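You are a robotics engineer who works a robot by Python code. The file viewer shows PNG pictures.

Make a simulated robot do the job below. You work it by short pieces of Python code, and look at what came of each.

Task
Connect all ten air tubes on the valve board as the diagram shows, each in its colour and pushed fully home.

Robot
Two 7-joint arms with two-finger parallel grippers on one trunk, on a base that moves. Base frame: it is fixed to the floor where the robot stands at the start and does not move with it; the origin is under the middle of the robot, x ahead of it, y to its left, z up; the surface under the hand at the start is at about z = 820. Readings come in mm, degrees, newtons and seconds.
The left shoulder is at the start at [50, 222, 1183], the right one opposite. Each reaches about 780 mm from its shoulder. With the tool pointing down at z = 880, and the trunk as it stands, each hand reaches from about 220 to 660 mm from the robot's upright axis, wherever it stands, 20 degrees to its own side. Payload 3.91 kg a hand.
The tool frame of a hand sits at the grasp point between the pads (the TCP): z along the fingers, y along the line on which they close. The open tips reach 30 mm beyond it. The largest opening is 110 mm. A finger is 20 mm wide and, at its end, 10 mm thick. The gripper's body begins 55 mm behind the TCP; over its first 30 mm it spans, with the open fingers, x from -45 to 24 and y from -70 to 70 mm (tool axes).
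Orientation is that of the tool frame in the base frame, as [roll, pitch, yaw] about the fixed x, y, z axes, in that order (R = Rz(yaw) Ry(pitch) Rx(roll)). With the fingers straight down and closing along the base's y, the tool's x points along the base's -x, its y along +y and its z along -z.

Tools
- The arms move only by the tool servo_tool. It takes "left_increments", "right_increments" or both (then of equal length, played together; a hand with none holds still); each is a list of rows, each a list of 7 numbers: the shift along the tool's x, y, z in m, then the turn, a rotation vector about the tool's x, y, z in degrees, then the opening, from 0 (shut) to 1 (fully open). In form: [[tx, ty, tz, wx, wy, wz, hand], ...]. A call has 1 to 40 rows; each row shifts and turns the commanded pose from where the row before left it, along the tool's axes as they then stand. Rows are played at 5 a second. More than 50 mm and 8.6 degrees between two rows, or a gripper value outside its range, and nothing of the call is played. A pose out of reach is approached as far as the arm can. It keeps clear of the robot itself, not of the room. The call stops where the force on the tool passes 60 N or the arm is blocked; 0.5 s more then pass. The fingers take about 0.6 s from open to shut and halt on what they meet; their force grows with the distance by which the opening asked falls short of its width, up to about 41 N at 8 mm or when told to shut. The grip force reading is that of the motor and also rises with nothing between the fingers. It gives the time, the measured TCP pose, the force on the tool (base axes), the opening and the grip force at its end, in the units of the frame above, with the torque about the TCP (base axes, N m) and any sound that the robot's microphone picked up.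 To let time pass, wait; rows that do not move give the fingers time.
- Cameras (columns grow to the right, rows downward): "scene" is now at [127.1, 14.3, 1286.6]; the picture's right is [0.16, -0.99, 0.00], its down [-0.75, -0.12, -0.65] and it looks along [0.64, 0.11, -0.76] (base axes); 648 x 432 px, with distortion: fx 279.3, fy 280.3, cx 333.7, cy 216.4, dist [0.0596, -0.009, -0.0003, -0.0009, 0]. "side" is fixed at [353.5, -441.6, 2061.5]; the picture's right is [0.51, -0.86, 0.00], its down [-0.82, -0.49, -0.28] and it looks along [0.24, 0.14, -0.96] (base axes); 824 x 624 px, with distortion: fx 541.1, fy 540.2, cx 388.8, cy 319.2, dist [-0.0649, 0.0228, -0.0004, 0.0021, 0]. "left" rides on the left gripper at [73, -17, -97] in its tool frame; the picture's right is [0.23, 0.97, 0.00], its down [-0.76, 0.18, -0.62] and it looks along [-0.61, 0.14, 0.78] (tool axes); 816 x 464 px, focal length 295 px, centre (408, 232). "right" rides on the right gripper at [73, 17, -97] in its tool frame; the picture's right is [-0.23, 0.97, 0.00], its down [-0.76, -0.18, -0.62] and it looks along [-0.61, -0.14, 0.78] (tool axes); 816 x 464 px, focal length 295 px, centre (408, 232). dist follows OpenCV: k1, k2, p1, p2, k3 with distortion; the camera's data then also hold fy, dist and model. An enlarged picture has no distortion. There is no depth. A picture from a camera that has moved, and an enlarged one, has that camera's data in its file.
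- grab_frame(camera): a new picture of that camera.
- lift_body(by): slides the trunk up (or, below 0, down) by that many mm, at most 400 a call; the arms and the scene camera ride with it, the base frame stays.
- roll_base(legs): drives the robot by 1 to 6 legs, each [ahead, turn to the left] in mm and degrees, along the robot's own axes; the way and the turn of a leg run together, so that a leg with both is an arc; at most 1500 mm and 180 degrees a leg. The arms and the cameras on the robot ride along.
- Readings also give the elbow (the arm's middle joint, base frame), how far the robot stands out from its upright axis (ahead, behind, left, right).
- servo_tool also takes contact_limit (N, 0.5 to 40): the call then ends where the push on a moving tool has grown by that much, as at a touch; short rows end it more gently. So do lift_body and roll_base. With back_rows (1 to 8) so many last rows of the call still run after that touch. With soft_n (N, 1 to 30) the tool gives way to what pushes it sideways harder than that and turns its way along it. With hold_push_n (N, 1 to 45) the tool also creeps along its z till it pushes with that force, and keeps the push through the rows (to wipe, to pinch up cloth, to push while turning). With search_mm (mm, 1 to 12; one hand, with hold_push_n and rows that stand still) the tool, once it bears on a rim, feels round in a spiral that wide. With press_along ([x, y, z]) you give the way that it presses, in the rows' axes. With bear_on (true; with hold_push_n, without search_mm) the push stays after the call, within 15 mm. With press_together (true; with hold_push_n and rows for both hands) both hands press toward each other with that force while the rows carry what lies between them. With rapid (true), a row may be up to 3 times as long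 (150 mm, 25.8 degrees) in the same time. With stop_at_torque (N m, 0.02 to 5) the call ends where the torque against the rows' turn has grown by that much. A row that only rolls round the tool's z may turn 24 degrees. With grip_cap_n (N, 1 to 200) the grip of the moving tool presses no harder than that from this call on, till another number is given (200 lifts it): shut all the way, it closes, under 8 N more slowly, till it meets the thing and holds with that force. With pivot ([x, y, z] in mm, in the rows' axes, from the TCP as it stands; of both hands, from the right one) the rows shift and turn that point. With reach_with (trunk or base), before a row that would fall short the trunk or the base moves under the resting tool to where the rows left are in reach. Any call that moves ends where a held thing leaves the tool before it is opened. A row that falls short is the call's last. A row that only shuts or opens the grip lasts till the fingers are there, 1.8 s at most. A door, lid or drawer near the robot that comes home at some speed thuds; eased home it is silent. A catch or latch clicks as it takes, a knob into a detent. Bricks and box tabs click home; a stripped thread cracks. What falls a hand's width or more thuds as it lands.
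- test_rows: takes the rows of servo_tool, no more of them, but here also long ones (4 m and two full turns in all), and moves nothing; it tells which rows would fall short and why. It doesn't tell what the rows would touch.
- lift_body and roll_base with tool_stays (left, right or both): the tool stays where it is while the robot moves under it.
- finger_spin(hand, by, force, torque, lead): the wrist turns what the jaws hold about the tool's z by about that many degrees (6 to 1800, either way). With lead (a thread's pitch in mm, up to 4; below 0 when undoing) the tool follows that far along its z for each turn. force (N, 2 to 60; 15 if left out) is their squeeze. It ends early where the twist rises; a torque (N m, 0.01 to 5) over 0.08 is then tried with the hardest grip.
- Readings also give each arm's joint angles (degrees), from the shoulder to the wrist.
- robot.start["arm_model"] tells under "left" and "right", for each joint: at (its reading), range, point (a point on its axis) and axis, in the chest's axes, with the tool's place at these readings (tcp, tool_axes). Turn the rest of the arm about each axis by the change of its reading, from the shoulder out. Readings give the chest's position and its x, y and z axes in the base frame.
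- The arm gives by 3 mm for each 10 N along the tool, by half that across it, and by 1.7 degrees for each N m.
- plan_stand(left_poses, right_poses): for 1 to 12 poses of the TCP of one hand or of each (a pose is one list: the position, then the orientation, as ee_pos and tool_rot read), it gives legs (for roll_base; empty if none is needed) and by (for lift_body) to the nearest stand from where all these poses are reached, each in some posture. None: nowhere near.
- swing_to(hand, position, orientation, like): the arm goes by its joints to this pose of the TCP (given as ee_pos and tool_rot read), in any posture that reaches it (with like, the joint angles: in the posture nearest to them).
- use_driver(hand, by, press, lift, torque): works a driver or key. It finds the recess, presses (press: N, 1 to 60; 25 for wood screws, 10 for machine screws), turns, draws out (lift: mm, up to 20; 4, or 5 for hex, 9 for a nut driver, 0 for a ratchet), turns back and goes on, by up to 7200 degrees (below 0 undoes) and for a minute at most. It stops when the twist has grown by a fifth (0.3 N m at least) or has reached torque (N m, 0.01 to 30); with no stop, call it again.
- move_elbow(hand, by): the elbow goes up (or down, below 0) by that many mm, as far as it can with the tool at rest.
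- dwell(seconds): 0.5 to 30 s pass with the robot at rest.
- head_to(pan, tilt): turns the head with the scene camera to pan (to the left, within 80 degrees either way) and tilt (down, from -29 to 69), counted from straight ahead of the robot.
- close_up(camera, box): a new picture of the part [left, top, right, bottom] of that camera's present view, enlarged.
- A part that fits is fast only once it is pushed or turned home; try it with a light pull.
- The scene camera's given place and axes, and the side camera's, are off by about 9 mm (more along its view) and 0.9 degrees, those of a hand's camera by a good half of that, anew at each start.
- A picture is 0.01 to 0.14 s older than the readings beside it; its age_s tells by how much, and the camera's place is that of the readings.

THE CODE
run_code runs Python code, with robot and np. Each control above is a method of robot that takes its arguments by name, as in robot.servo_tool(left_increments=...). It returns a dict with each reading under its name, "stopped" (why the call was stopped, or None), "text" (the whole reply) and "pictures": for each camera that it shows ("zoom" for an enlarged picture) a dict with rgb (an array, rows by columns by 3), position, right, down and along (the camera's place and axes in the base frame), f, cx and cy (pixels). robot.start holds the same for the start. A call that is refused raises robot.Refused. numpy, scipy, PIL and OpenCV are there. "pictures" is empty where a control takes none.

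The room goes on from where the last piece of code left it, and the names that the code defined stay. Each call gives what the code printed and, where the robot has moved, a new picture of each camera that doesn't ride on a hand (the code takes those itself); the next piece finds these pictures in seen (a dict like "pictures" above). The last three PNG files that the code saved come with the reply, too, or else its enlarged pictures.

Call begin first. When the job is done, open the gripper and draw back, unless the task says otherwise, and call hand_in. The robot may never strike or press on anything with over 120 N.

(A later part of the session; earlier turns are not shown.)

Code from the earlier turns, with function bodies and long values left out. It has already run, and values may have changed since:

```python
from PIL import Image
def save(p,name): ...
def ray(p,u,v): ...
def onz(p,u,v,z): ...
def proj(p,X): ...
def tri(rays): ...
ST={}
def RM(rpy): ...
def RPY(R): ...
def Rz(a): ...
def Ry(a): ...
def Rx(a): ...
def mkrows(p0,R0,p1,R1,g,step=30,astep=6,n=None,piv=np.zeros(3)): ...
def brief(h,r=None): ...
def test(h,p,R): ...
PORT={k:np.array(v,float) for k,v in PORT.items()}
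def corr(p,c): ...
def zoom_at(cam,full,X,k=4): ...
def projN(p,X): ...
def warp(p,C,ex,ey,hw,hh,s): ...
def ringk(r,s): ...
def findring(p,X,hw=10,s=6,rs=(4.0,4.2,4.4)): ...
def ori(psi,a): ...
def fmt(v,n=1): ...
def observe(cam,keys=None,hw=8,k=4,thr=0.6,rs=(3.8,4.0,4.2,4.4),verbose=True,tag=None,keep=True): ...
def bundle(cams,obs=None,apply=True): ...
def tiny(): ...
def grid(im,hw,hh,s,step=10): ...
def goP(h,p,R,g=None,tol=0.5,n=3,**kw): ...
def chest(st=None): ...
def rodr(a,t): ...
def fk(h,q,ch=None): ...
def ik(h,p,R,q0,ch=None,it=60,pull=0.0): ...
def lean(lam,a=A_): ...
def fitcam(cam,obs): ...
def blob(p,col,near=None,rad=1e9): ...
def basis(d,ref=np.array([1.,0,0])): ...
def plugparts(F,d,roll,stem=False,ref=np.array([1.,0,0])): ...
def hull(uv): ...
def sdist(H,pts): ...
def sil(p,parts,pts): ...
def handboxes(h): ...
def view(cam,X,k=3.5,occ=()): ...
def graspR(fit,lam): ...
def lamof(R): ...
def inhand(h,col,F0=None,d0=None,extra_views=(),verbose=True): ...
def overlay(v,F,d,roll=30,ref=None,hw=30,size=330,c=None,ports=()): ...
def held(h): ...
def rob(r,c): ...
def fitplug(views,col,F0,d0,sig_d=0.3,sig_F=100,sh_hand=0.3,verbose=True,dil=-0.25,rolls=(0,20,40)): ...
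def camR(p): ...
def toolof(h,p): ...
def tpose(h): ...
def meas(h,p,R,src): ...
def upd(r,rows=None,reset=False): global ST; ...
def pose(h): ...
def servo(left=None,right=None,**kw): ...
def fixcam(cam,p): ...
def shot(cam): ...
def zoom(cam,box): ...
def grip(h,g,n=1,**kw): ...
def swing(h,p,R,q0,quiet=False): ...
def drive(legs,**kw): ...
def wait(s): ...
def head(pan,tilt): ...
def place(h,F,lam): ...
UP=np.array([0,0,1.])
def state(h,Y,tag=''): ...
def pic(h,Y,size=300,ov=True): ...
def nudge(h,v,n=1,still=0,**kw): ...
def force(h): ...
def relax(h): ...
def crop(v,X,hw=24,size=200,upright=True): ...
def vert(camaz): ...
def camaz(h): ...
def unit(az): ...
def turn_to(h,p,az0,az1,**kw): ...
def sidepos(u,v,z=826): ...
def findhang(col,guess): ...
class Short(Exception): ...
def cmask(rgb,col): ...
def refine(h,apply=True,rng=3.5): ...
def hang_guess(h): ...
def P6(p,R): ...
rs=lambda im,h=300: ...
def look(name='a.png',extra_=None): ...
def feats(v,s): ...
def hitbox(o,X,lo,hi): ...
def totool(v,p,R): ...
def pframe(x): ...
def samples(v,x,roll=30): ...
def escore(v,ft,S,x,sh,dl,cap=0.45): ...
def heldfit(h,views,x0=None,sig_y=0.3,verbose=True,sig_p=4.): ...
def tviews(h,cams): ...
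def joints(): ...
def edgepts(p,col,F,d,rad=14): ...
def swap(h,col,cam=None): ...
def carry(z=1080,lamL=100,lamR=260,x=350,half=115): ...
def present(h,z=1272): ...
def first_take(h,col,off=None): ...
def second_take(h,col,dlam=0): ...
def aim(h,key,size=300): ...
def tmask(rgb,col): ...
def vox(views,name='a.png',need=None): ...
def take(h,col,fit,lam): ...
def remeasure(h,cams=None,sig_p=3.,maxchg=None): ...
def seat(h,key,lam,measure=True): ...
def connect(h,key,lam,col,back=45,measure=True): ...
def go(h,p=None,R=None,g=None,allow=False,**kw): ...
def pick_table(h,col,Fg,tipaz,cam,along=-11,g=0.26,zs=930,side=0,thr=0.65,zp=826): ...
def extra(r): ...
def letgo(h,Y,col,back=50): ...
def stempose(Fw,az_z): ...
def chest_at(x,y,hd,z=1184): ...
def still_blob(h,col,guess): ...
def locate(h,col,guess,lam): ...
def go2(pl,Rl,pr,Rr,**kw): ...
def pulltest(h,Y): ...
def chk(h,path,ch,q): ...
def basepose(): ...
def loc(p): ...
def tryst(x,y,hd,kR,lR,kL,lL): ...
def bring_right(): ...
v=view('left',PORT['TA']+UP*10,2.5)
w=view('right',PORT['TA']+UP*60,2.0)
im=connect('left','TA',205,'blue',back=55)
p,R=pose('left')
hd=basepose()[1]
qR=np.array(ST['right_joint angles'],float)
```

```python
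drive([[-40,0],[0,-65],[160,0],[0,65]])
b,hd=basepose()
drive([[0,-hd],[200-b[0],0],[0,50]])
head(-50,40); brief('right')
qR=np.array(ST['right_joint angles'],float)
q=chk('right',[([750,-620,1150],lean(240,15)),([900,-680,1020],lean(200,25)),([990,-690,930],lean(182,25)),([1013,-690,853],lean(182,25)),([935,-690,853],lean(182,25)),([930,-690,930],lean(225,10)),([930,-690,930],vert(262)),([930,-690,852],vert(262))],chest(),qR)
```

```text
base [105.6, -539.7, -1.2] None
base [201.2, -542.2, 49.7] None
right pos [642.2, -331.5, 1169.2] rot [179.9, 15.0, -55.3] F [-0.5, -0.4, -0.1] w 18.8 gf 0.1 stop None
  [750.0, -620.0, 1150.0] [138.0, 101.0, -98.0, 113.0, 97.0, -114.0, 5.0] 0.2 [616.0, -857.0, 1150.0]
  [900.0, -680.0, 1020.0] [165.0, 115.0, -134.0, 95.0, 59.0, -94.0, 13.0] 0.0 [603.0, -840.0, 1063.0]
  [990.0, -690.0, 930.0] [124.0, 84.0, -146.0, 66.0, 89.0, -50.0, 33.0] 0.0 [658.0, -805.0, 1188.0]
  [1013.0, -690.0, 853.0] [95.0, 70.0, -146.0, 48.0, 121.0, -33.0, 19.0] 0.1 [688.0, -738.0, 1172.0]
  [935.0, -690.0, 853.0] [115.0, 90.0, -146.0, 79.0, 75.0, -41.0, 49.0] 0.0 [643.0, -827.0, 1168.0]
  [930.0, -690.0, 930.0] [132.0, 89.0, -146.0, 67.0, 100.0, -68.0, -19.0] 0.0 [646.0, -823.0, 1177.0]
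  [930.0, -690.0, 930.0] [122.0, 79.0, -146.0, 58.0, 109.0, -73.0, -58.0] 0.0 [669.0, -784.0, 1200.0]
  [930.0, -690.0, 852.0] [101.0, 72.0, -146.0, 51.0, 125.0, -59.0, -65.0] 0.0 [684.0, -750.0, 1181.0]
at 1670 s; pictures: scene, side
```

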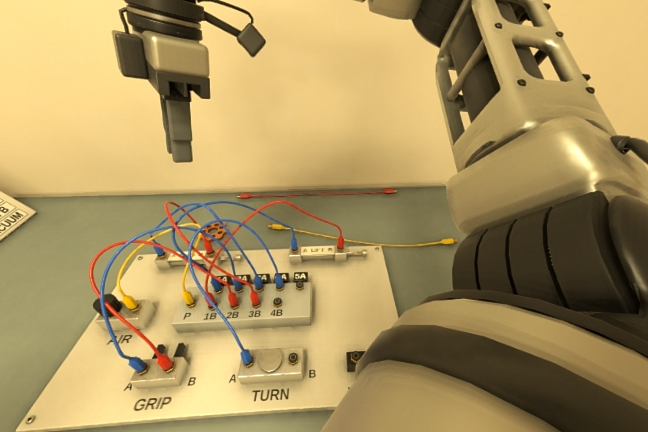

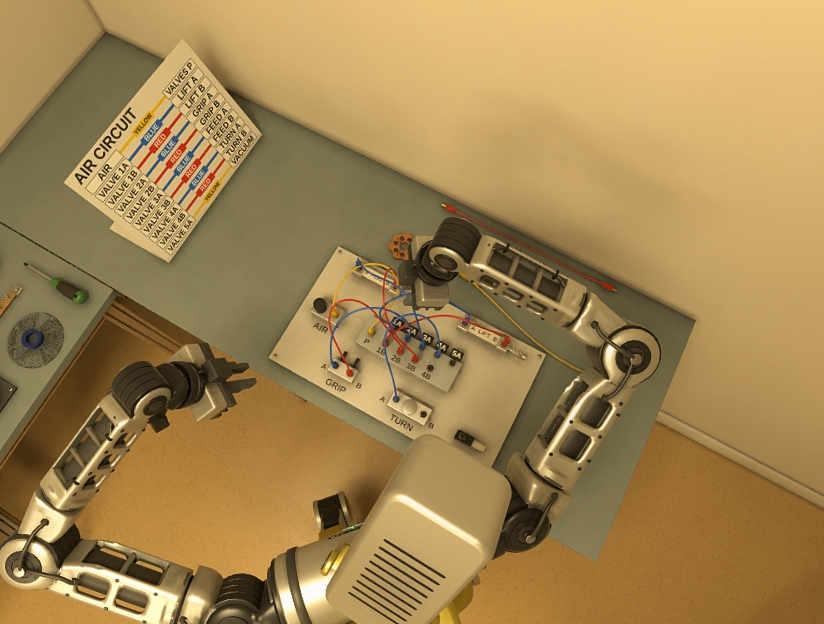

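```python
drive([[0,-5]])
go('right',[840,-460,1130],lean(270,12),step=20,astep=4); joints()
go('right',[925,-610,1020],lean(220,18),step=15,astep=4); joints()
go('right',[975,-688,930],lean(182,24),step=12,astep=4,contact_limit=5,g=0.5); joints()
brief('right'); v=shot('right'); save(v,'a.png')
```

```text
base [197.7, -543.8, 44.7] None
qL [110.0, 54.0, -83.0, 110.0, 119.0, -78.0, -19.0] qR [123.0, 57.0, -115.0, 72.0, 112.0, -88.0, -33.0]
qL [110.0, 54.0, -83.0, 110.0, 120.0, -79.0, -19.0] qR [119.0, 78.0, -122.0, 75.0, 96.0, -70.0, 0.0]
qL [110.0, 54.0, -83.0, 110.0, 120.0, -79.0, -19.0] qR [106.0, 78.0, -126.0, 67.0, 87.0, -52.0, 36.0]
right pos [975.3, -687.2, 929.2] rot [179.8, 24.0, -177.8] F [-0.1, -0.3, 0.8] w 55.2 gf 0.1 stop None
at 1683 s; pictures: scene, side, a.png
```

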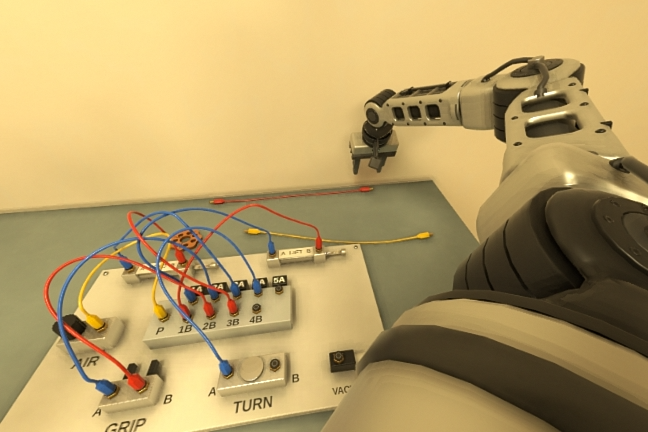

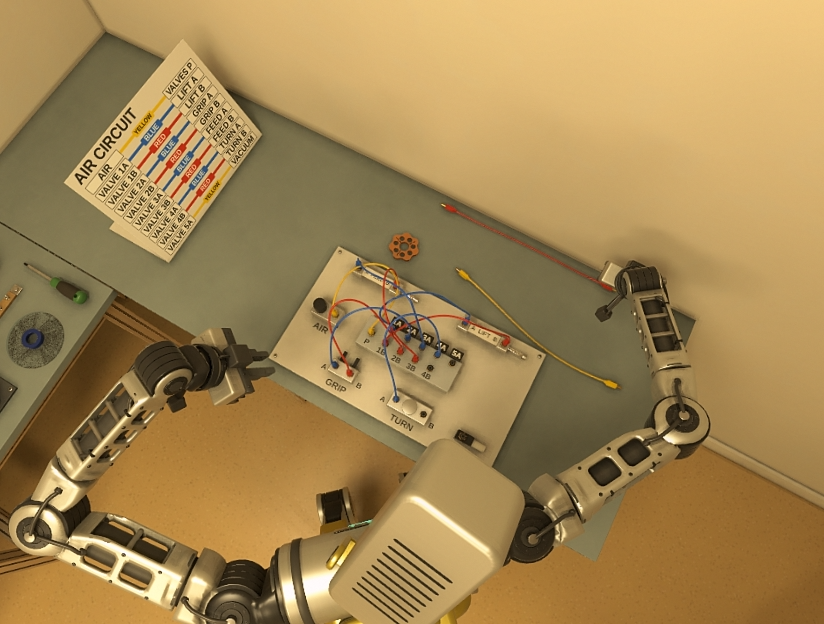

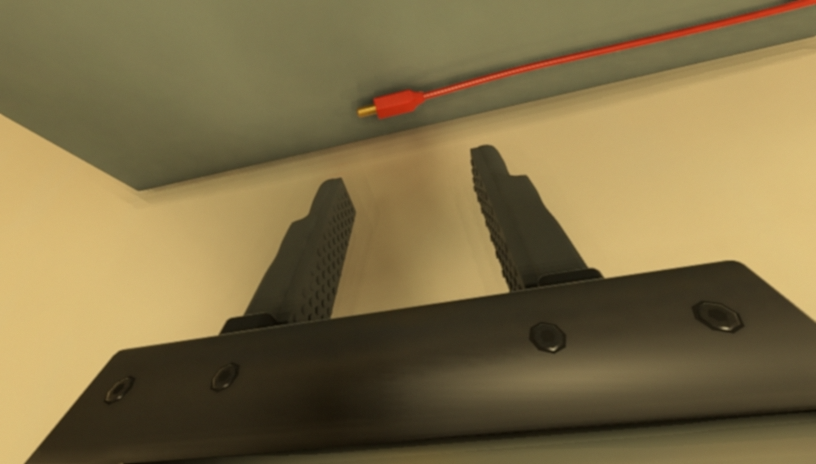

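```python
for uv in [(140,190),(400,133),(816,37)]: print('edge',fmt(onz(v,*uv,820),0))
for uv in [(357,113),(396,104),(600,52)]: print('plug',fmt(onz(v,*uv,825),0))
X=onz(v,396,104,825.5)
ft=fitplug([view('right',X,4,('right',))],'red',X+11*unit(272),unit(272),sig_d=0.15,sig_F=1.5)
z=view('right',X+[15,0,0],4); Image.fromarray(np.hstack([rs(ft['im'],400),rs(z['rgb'],400)])).save('a.png')
```

```text
edge [1038.0, -911.0, 820.0]
edge [1035.0, -693.0, 820.0]
edge [1028.0, -434.0, 820.0]
plug [1007.0, -716.0, 825.0]
plug [1007.0, -691.0, 825.0]
plug [1002.0, -570.0, 825.0]
fit F [1005.8, -702.7, 826.5] d [0.056, -0.998, -0.015] roll 3 [(175, 1.0, [0.0, -0.0, -0.2])]
at 1683 s; pictures: a.png
```

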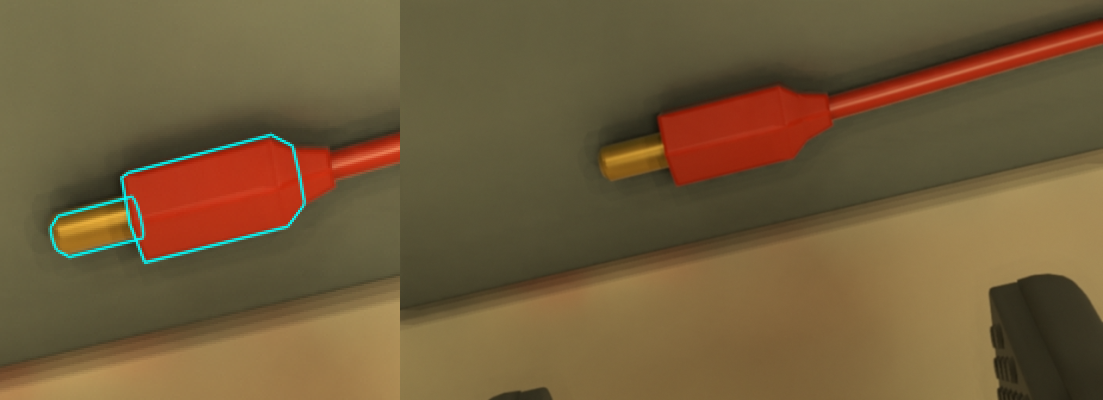

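```python
R=lean(182,24); zt=R[:,2]; T=np.array([1014,-686,853.])
go('right',T-zt*45,R,g=0.07,step=8,contact_limit=3)
r=go('right',T-zt*12,R,step=5,contact_limit=3)
a=view('right',[1008,-690,826],4)['rgb']
r=go('right',T,R,step=3,contact_limit=2.5,allow=True); brief('right')
b=view('right',[1008,-690,826],4)['rgb']
Image.fromarray(np.hstack([rs(a,330),rs(b,330)])).save('a.png')
```

```text
right pos [1015.0, -686.2, 851.5] rot [179.9, 24.0, -178.2] F [0.1, 0.8, -0.3] w 7.3 gf 0.0 stop None
at 1688 s; pictures: scene, side, a.png
```

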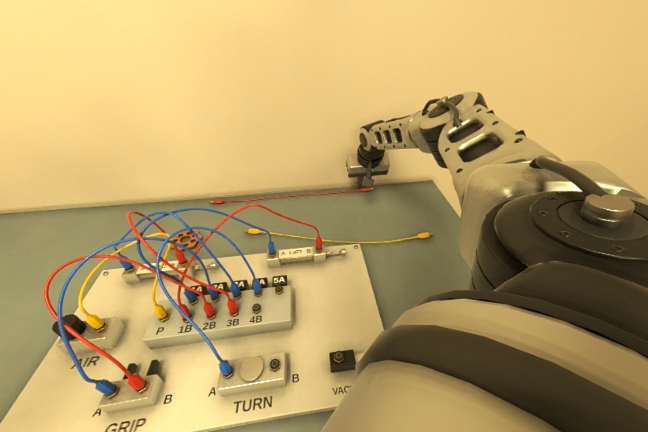

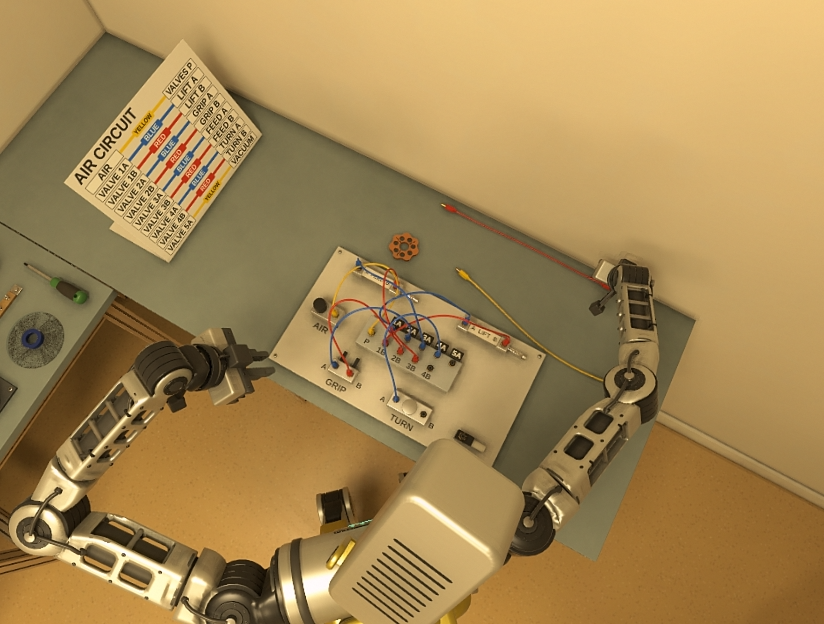

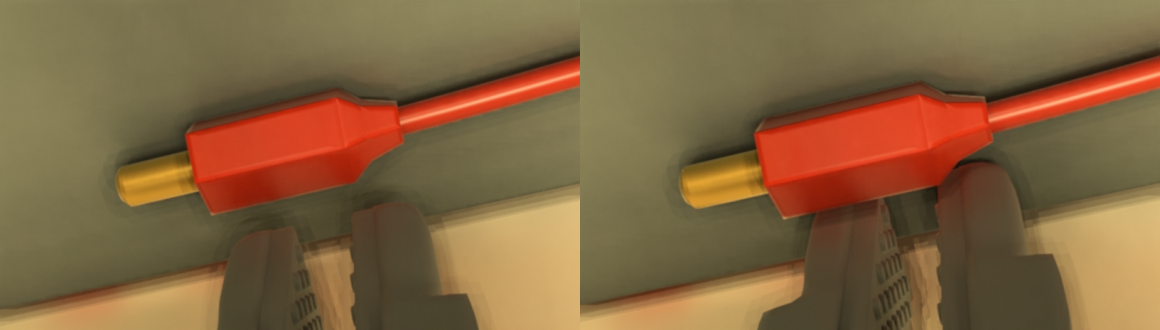

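```python
go('right',[975,-682,853],R,step=4,contact_limit=4)
a=view('right',[975,-686,826],2.5)['rgb']; s1=zoom('side',[420,180,660,350])['rgb']
go('right',[938,-675,853],R,step=4,contact_limit=4); brief('right')
b=view('right',[935,-680,826],2.5)['rgb']; s2=zoom('side',[420,180,660,350])['rgb']
Image.fromarray(np.vstack([np.hstack([rs(a,300),rs(s1,300)]),np.hstack([rs(b,300),rs(s2,300)])])).save('a.png')
```

```text
right pos [937.2, -674.9, 853.6] rot [-180.0, 23.9, -178.1] F [0.5, -0.1, -0.1] w 7.3 gf 0.0 stop None
at 1693 s; pictures: scene, side, a.png
```

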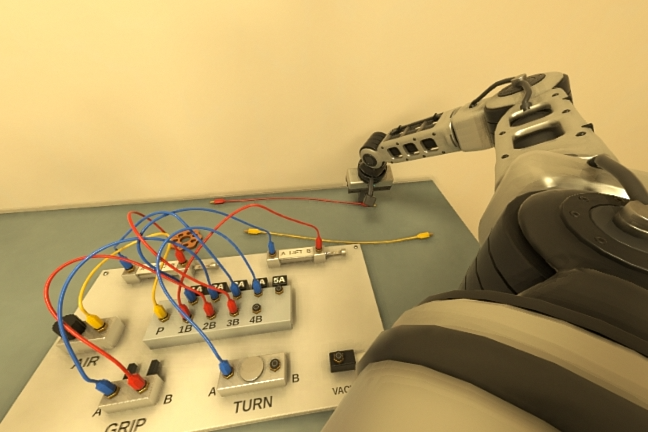

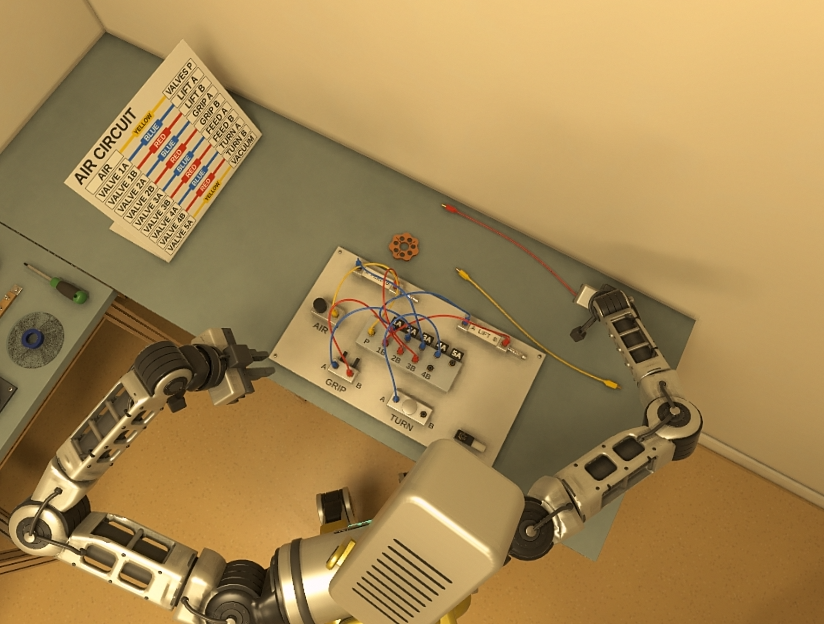

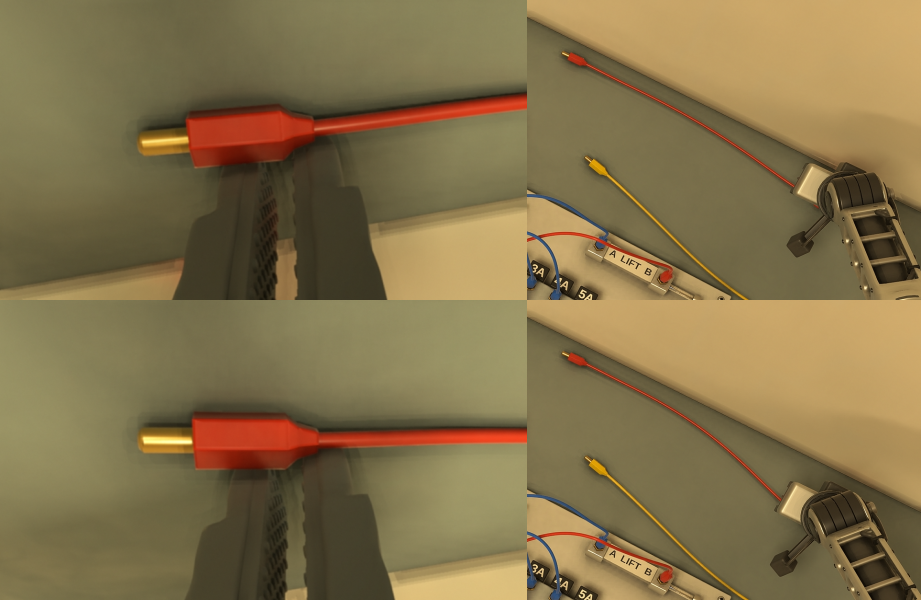

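```python
go('right',[946,-675,862],R,step=5,contact_limit=4)
go('right',[935,-682,935],R,step=12)
v=shot('right'); z=zoom_at('right',v,np.array([937,-680,826.]),3); bb,w=blob(z,'red',proj(z,np.array([937,-680,826.])),110); X=onz(z,*bb,826); print(fmt(X))
ft=fitplug([view('right',X,4,('right',))],'red',X+11*unit(255),unit(255),sig_d=0.15,sig_F=1.5)
az=np.degrees(np.arctan2(ft['d'][1],ft['d'][0]))%360; print(az)
go('right',[935,-695,935],vert(az),step=12,astep=4); joints()
im=pick_table('right','red',ft['F'],az,az,zs=935)
Image.fromarray(im).save('a.png'); joints()
```

```text
[930.7, -682.4, 826.0]
fit F [926.2, -694.9, 827.3] d [-0.304, -0.952, 0.028] roll 53 [(162, 1.0, [0.1, -0.0, -0.1])]
252.28535064640403
qL [110.0, 54.0, -83.0, 110.0, 119.0, -78.0, -19.0] qR [96.0, 71.0, -114.0, 51.0, 104.0, -77.0, -50.0]
blob [930.0, -683.1, 826.0]
fit F [926.6, -694.6, 825.7] d [-0.291, -0.955, 0.05] roll 3 [(163, 0.85, [0.0, 0.0, -0.2])]
width 12.7 41.0 [0.8, -0.4, -0.7]
qL [109.0, 54.0, -84.0, 111.0, 119.0, -77.0, -19.0] qR [79.0, 65.0, -111.0, 44.0, 110.0, -66.0, -53.0]
at 1705 s; pictures: scene, side, a.png
```

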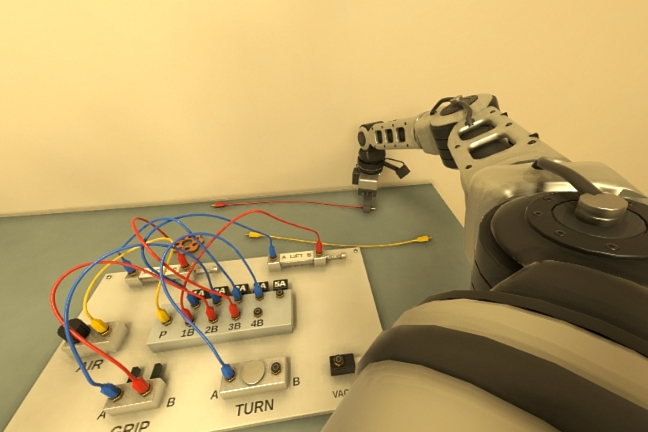

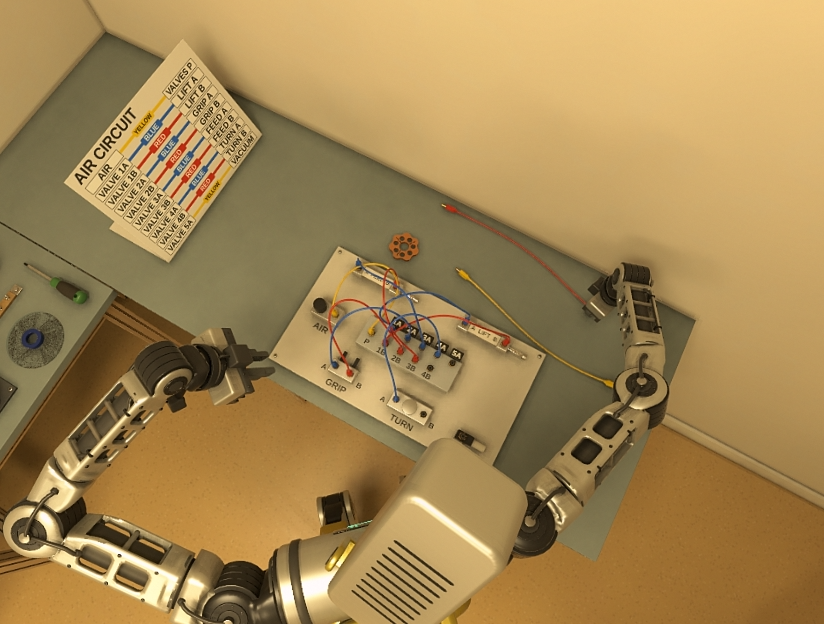

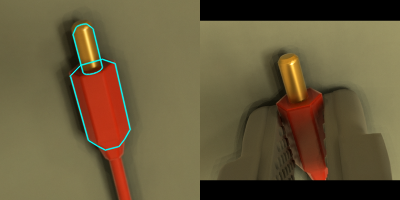

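```python
go('right',[929,-686,890],step=10)
go('right',[930,-705,970],ori(88,-12),step=15,astep=3)
go('right',[930,-730,1090],ori(115,-30),step=15,astep=3)
go('right',[935,-755,1220],ori(138,-48),step=15,astep=3); joints()
go('right',[940,-775,1300],ori(146,-58),step=10,astep=3)
go('right',[935,-795,1375],ori(150,-64),step=10,astep=3)
wait(1.5); brief('right'); joints()
```

```text
qL [108.0, 54.0, -83.0, 112.0, 118.0, -77.0, -19.0] qR [127.0, 81.0, -102.0, 83.0, 42.0, -105.0, -110.0]
right pos [935.3, -794.8, 1374.3] rot [179.8, -64.0, -30.0] F [-0.3, -0.5, 0.2] w 12.7 gf 41.0 stop None
qL [109.0, 54.0, -83.0, 111.0, 119.0, -78.0, -19.0] qR [138.0, 78.0, -91.0, 78.0, 29.0, -99.0, -139.0]
at 1719 s; pictures: scene, side
```

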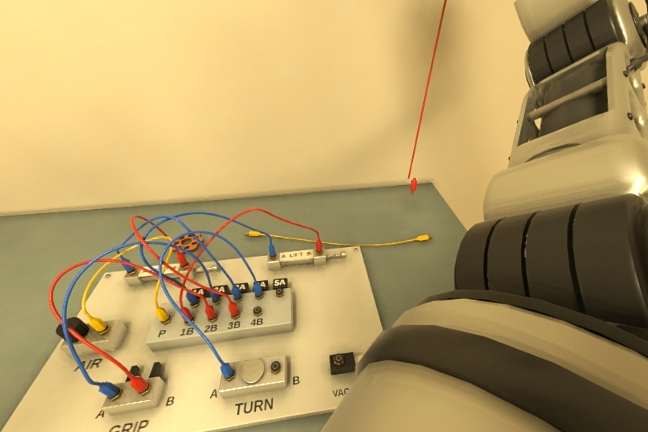

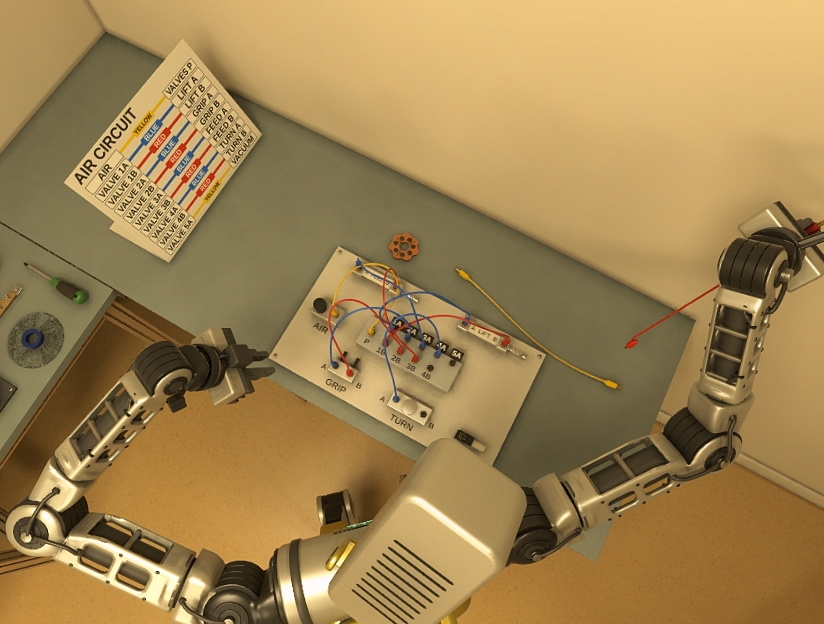

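```python
drive([[0,-22]],tool_stays='right')
go('right',[800,-920,1372],ori(140,-62),step=10,astep=3); joints()
drive([[0,-31]],tool_stays='right'); joints()
b,hd=basepose()
drive([[(-45-b[0])/np.cos(np.radians(hd)),0]])
drive([[0,-basepose()[1]]],tool_stays='right'); brief('right'); joints()
b,hd=basepose(); YC=float(round(b[1])); print(YC,hd); head(0,50)
```

```text
base [200.7, -545.0, 22.4] None
qL [108.0, 54.0, -82.0, 111.0, 119.0, -79.0, -19.0] qR [133.0, 71.0, -88.0, 89.0, 40.0, -106.0, -130.0]
base [203.9, -545.2, -8.4] None
qL [108.0, 54.0, -81.0, 111.0, 118.0, -79.0, -19.0] qR [120.0, 25.0, -88.0, 58.0, 51.0, -85.0, -124.0]
base [-52.3, -505.5, -8.5] None
base [-51.5, -506.5, -0.2] None
right pos [548.4, -881.7, 1370.1] rot [-179.4, -62.0, -40.4] F [-0.9, 0.4, 0.1] w 12.7 gf 40.7 stop None
qL [107.0, 54.0, -81.0, 111.0, 118.0, -79.0, -19.0] qR [122.0, 39.0, -88.0, 69.0, 49.0, -91.0, -122.0]
-506.0 -0.2
at 1743 s; pictures: scene, side
```

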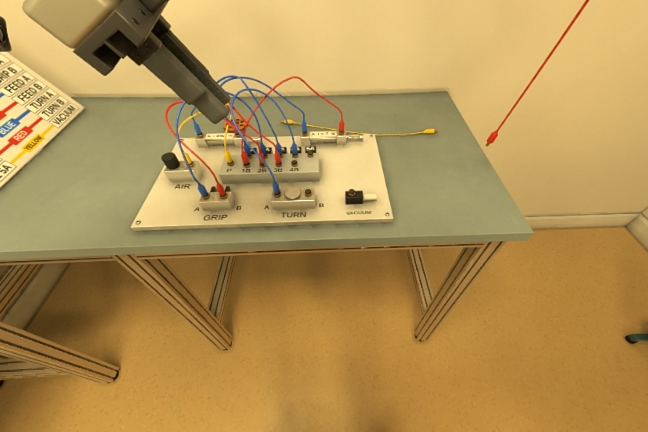

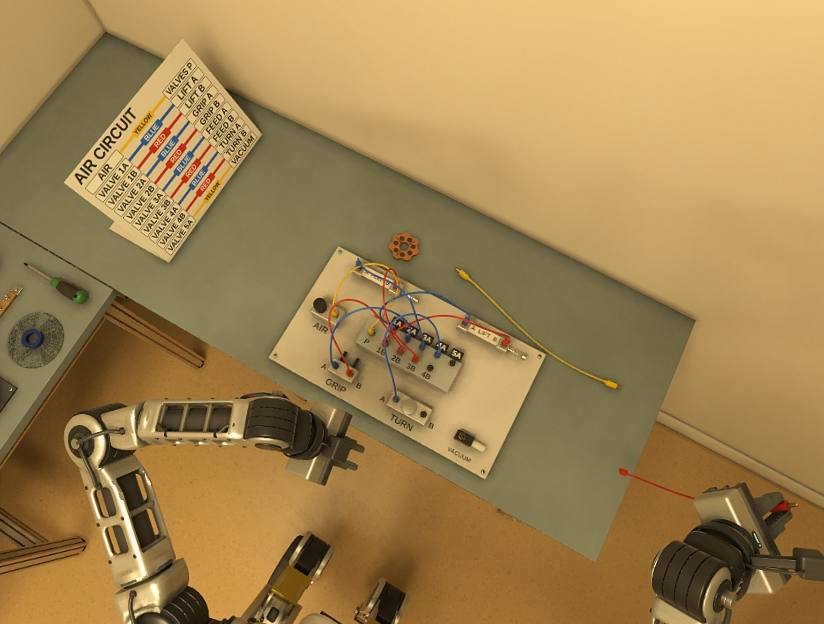

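```python
go('left',[360,YC+157,1000],lean(100),step=15,astep=4)
bring_right(); wait(5); joints()
save(view('scene',np.array([315,YC-50,860.]),2.5),'a.png')
```

```text
qL [88.0, 61.0, -91.0, 115.0, 102.0, -61.0, -30.0] qR [148.0, 28.0, -112.0, 91.0, 140.0, -99.0, -31.0]
at 1766 s; pictures: scene, side, a.png
```

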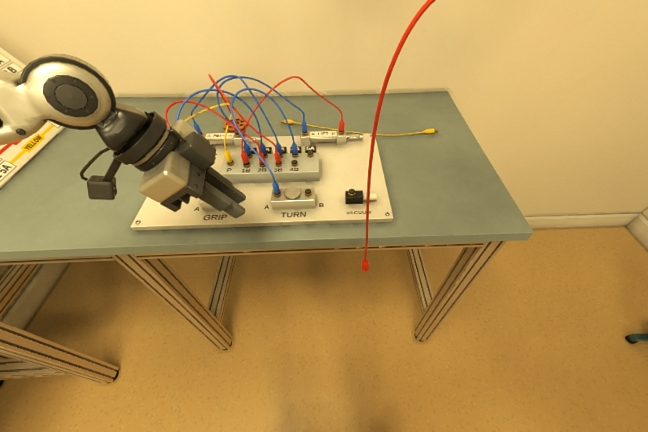

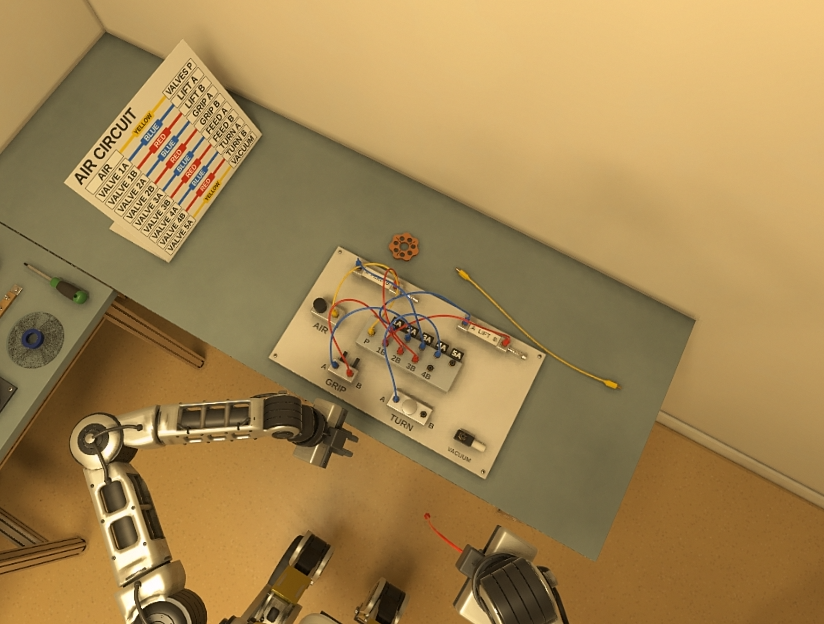

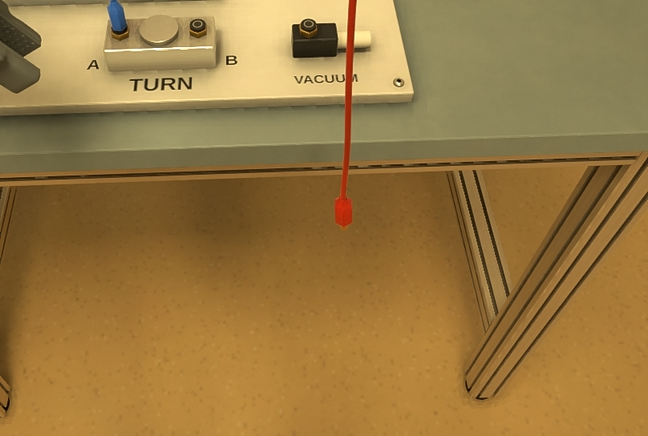

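```python
wait(5)
im=first_take('right','red',off=np.array([3,60,0.])); Image.fromarray(im).save('a.png')
```

```text
guess [317.2, -560.9, 859.1]
blob [320.1, -557.3, 860.3] [0.1, 0.1] depth by size [224.0, 250.0] 238
fit F [319.8, -556.3, 850.0] d [0.007, -0.067, -0.998] roll 4 [(200, 0.97, [-0.1, 0.2, -0.3]), (206, 1.0, [0.1, -0.2, -0.2])]
grasp a 30.0
pre [9.1, 1.0, 34.6] [0.489, 0.007, 0.872] [(162, 0.92, [-0.0, 0.0, -0.3])] moved [0.8, 0.0, -0.6]
lam 116 width 10.9 gf 40.7
held left [8.4, 0.1, 36.3] a 31.8 change [-0.7, 0.1, 1.7] 2.5 [0.37]
qL [70.0, 28.0, -97.0, 115.0, 50.0, -53.0, 33.0] qR [149.0, 27.0, -114.0, 90.0, 141.0, -99.0, -32.0]
at 1785 s; pictures: scene, side, a.png
```

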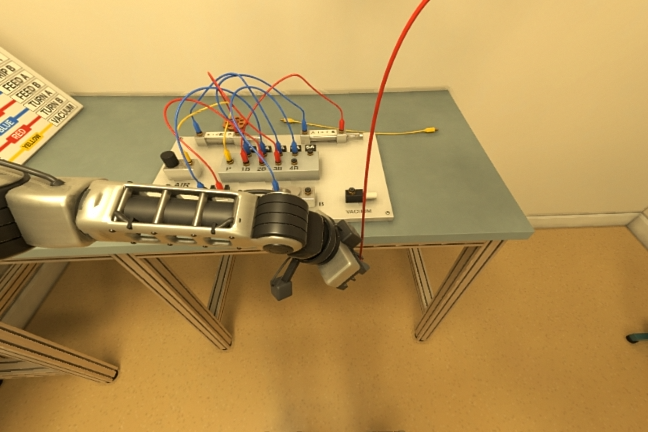

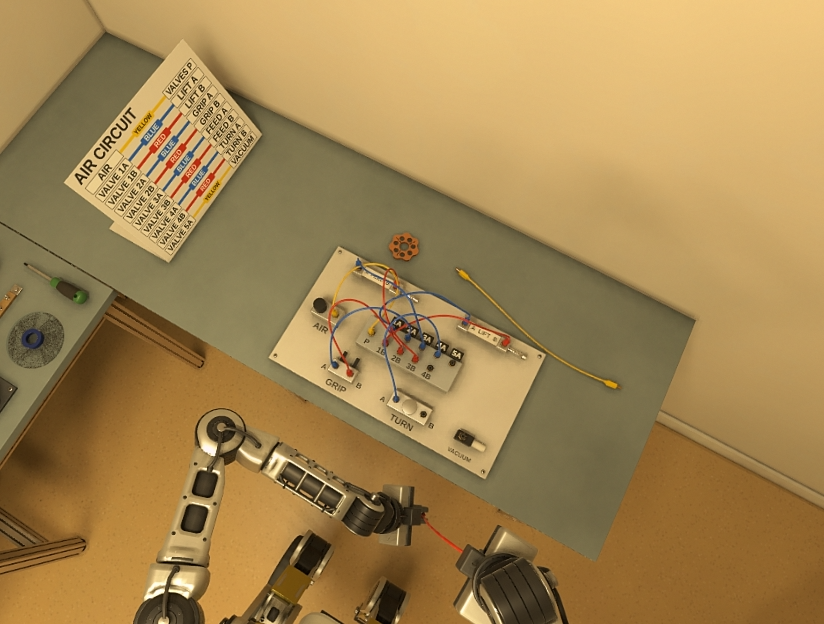

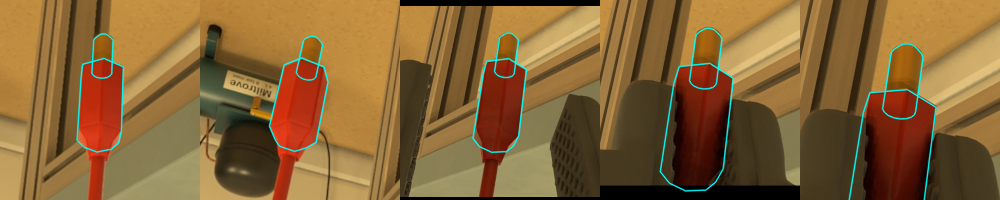

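```python
swap('right','red'); wait(10)
im=second_take('right','red',dlam=-35); Image.fromarray(im).save('a.png')
```

```text
qL [128.0, 33.0, -90.0, 98.0, 125.0, -105.0, -20.0] qR [131.0, 44.0, -125.0, 108.0, 115.0, -78.0, -38.0]
guess [315.6, -463.5, 856.8]
blob [312.9, -469.1, 851.9] [0.2, 0.2] depth by size [215.0, 224.0] 230
fit F [311.9, -468.6, 841.3] d [-0.049, 0.031, -0.998] roll 30 [(223, 0.96, [0.1, -0.1, -0.2]), (214, 1.0, [-0.1, 0.1, -0.2])]
grasp a 33.2
pre [10.5, 0.2, 33.4] [0.546, 0.023, 0.837] [(185, 0.96, [0.0, 0.0, -0.3])] moved [1.0, -0.2, -0.2]
lam 210 width 10.9 gf 40.7
held right [9.6, -0.2, 33.9] a 34.1 change [-0.8, -0.2, 0.5] 0.9 [0.37]
qL [128.0, 33.0, -90.0, 98.0, 125.0, -105.0, -20.0] qR [75.0, 19.0, -106.0, 119.0, 35.0, -70.0, 84.0]
at 1820 s; pictures: scene, side, a.png
```

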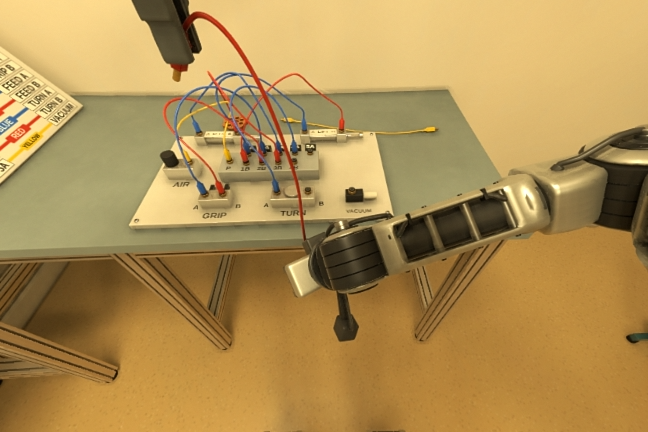

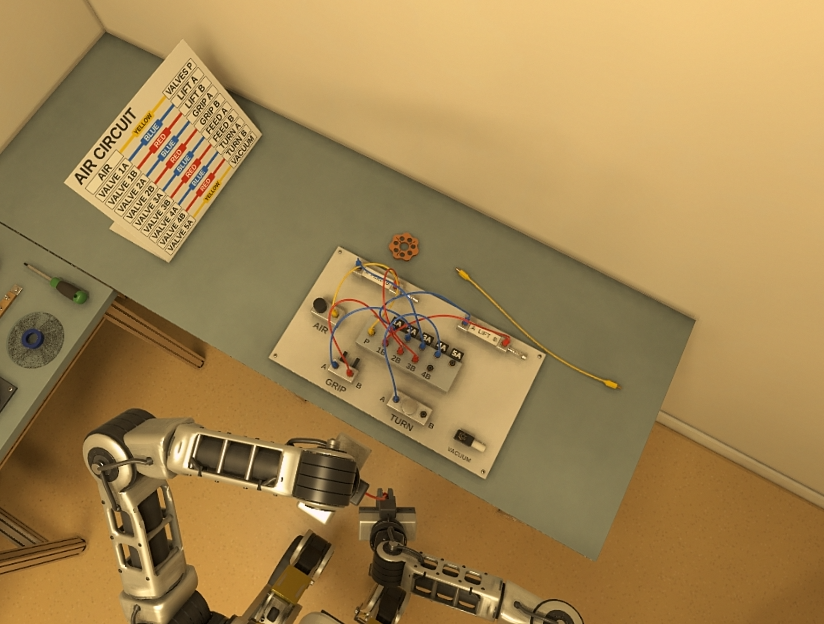

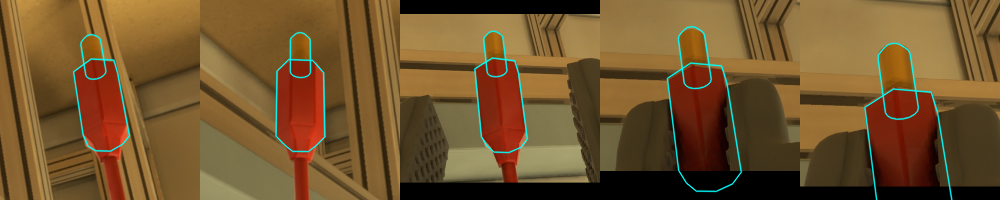

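```python
go('right',*place('right',[320,YC-40,900],230),step=12,astep=3)
carry(1115,105,245)
drive([[0,28],[142,0],[0,-28]])
a=remeasure('left',['left','right']); b=remeasure('right',['right','left'])
head(0,55); joints()
look(extra_=np.hstack([a,b]))
```

```text
base [73.6, -442.9, 0.0] None
held left [8.9, -0.0, 35.8] a 31.6 change [0.6, -0.1, -0.5] -0.2 [0.36, 0.33]
held right [9.8, -0.2, 33.5] a 32.9 change [0.2, -0.0, -0.4] -1.1 [0.35, 0.33]
qL [112.0, 57.0, -89.0, 116.0, 117.0, -71.0, -14.0] qR [116.0, 58.0, -94.0, 120.0, 112.0, -65.0, -2.0]
at 1831 s; pictures: scene, side, a.png
```

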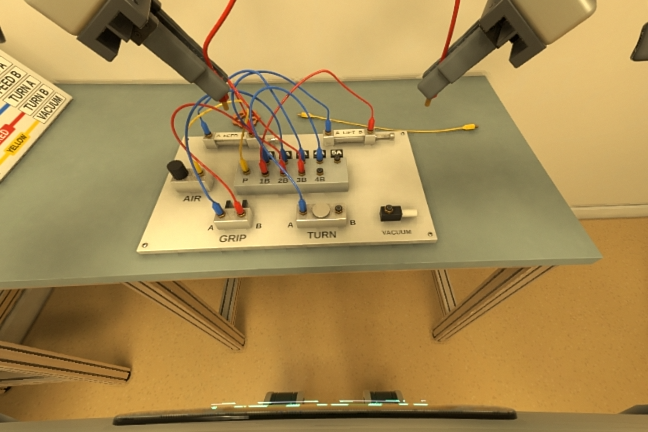

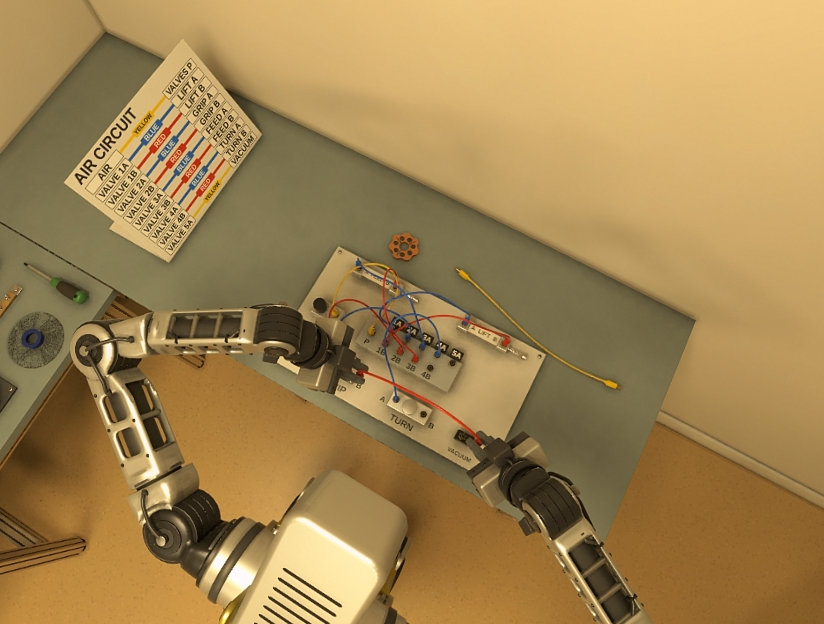

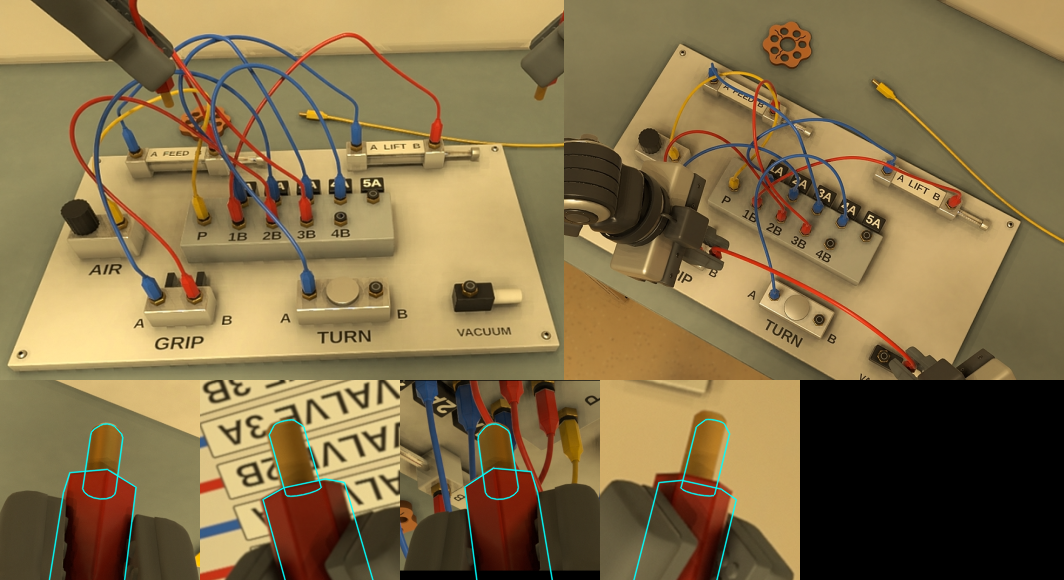

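```python
go2(*place('left',[455,-385,1075],145),*place('right',[545,-530,1010],255),step=12,astep=3)
go2(*place('left',[445,-420,1030],175),*place('right',[590,-460,928],262),step=10,astep=3)
go('right',*place('right',PORT['4B']+UP*36,262),step=6,contact_limit=5)
brief('right'); joints()
v=view('right',PORT['4B']+UP*10,2.5); w=view('left',PORT['4B']+UP*60,2.5)
look(extra_=np.hstack([rs(v['rgb'],300),rs(w['rgb'],300)]))
```

```text
right pos [596.2, -428.6, 946.8] rot [-179.9, 32.9, -97.9] F [-0.1, 0.3, 0.0] w 10.8 gf 40.6 stop None
qL [117.0, 19.0, -103.0, 129.0, 77.0, -79.0, 108.0] qR [86.0, 22.0, -99.0, 77.0, 107.0, -50.0, -34.0]
at 1840 s; pictures: scene, side, a.png
```

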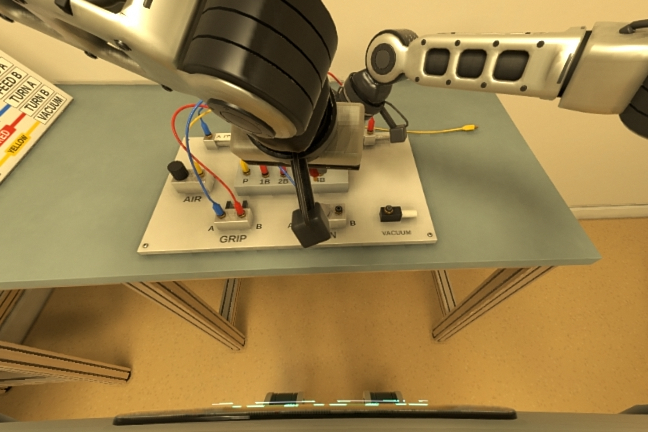

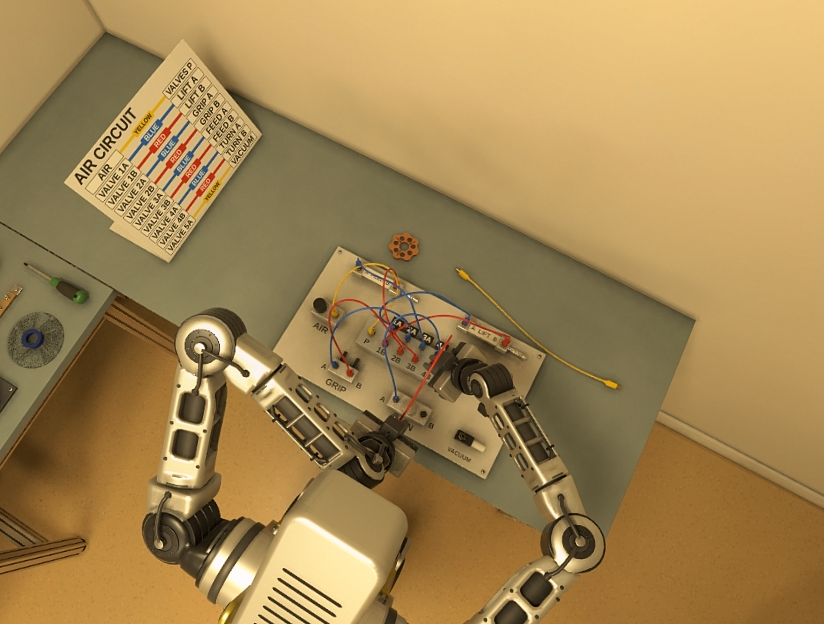

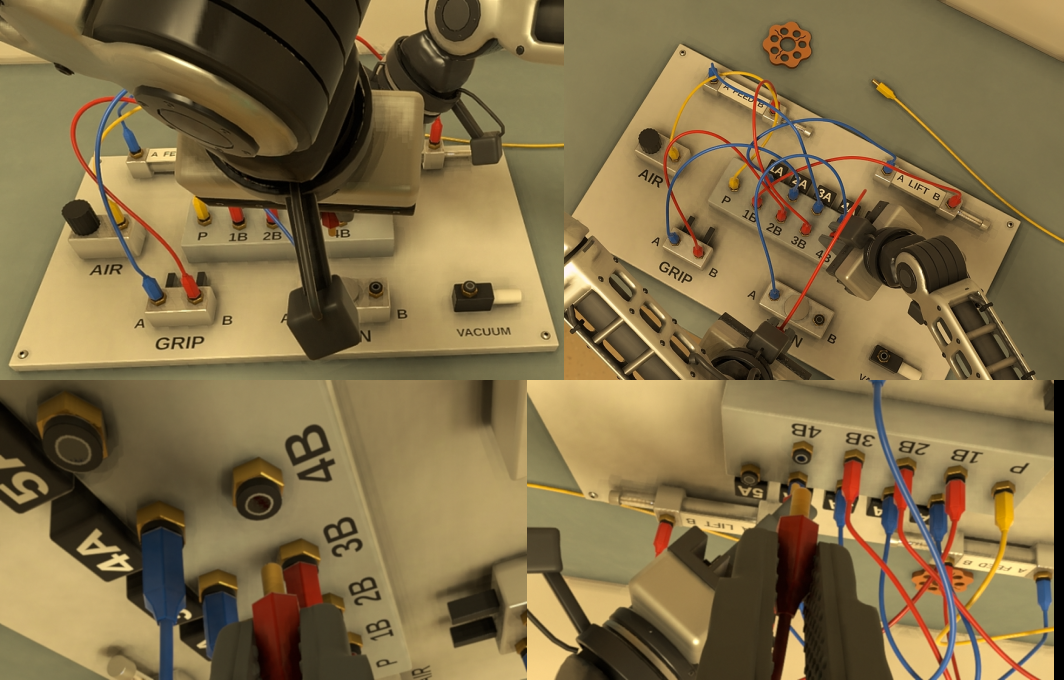

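```python
im=connect('right','4B',262,'red',back=60)
joints(); look(extra_=im)
```

```text
held right [9.7, -0.1, 34.1] a 33.5 change [-0.1, 0.0, 0.6] 0.6 [0.3]
4B ring 0.88 off [-0.2, 0.3, 0.3] tip-ring [-0.0, -0.2, 8.2]
4B ring 0.81 off [-0.2, 0.2, 0.1] tip-ring [0.2, 0.2, 5.3]
  ['the right tool went since the first touch: [0.4, -0.7, -6.1]', 'heard: snap']
in face-port [-0.1, 1.6, 0.1] F [-2.1, -0.1, 2.3] M [-0.08, 0.05, 0.01] w 10.8 | stopped in row 3 (right hand): it sank and bears again, or is held fro
pull [-2.9, 0.4, -6.8] 3.0 push [-2.8, 0.4, 3.9]
relaxed face-port [0.2, -0.0, -0.6] F [2.5, 0.5, 3.4] M [0.0, -0.08, -0.06] w 10.8 | 
qL [117.0, 19.0, -103.0, 129.0, 77.0, -79.0, 108.0] qR [81.0, 32.0, -97.0, 83.0, 107.0, -49.0, -41.0]
at 1860 s; pictures: scene, side, a.png
```

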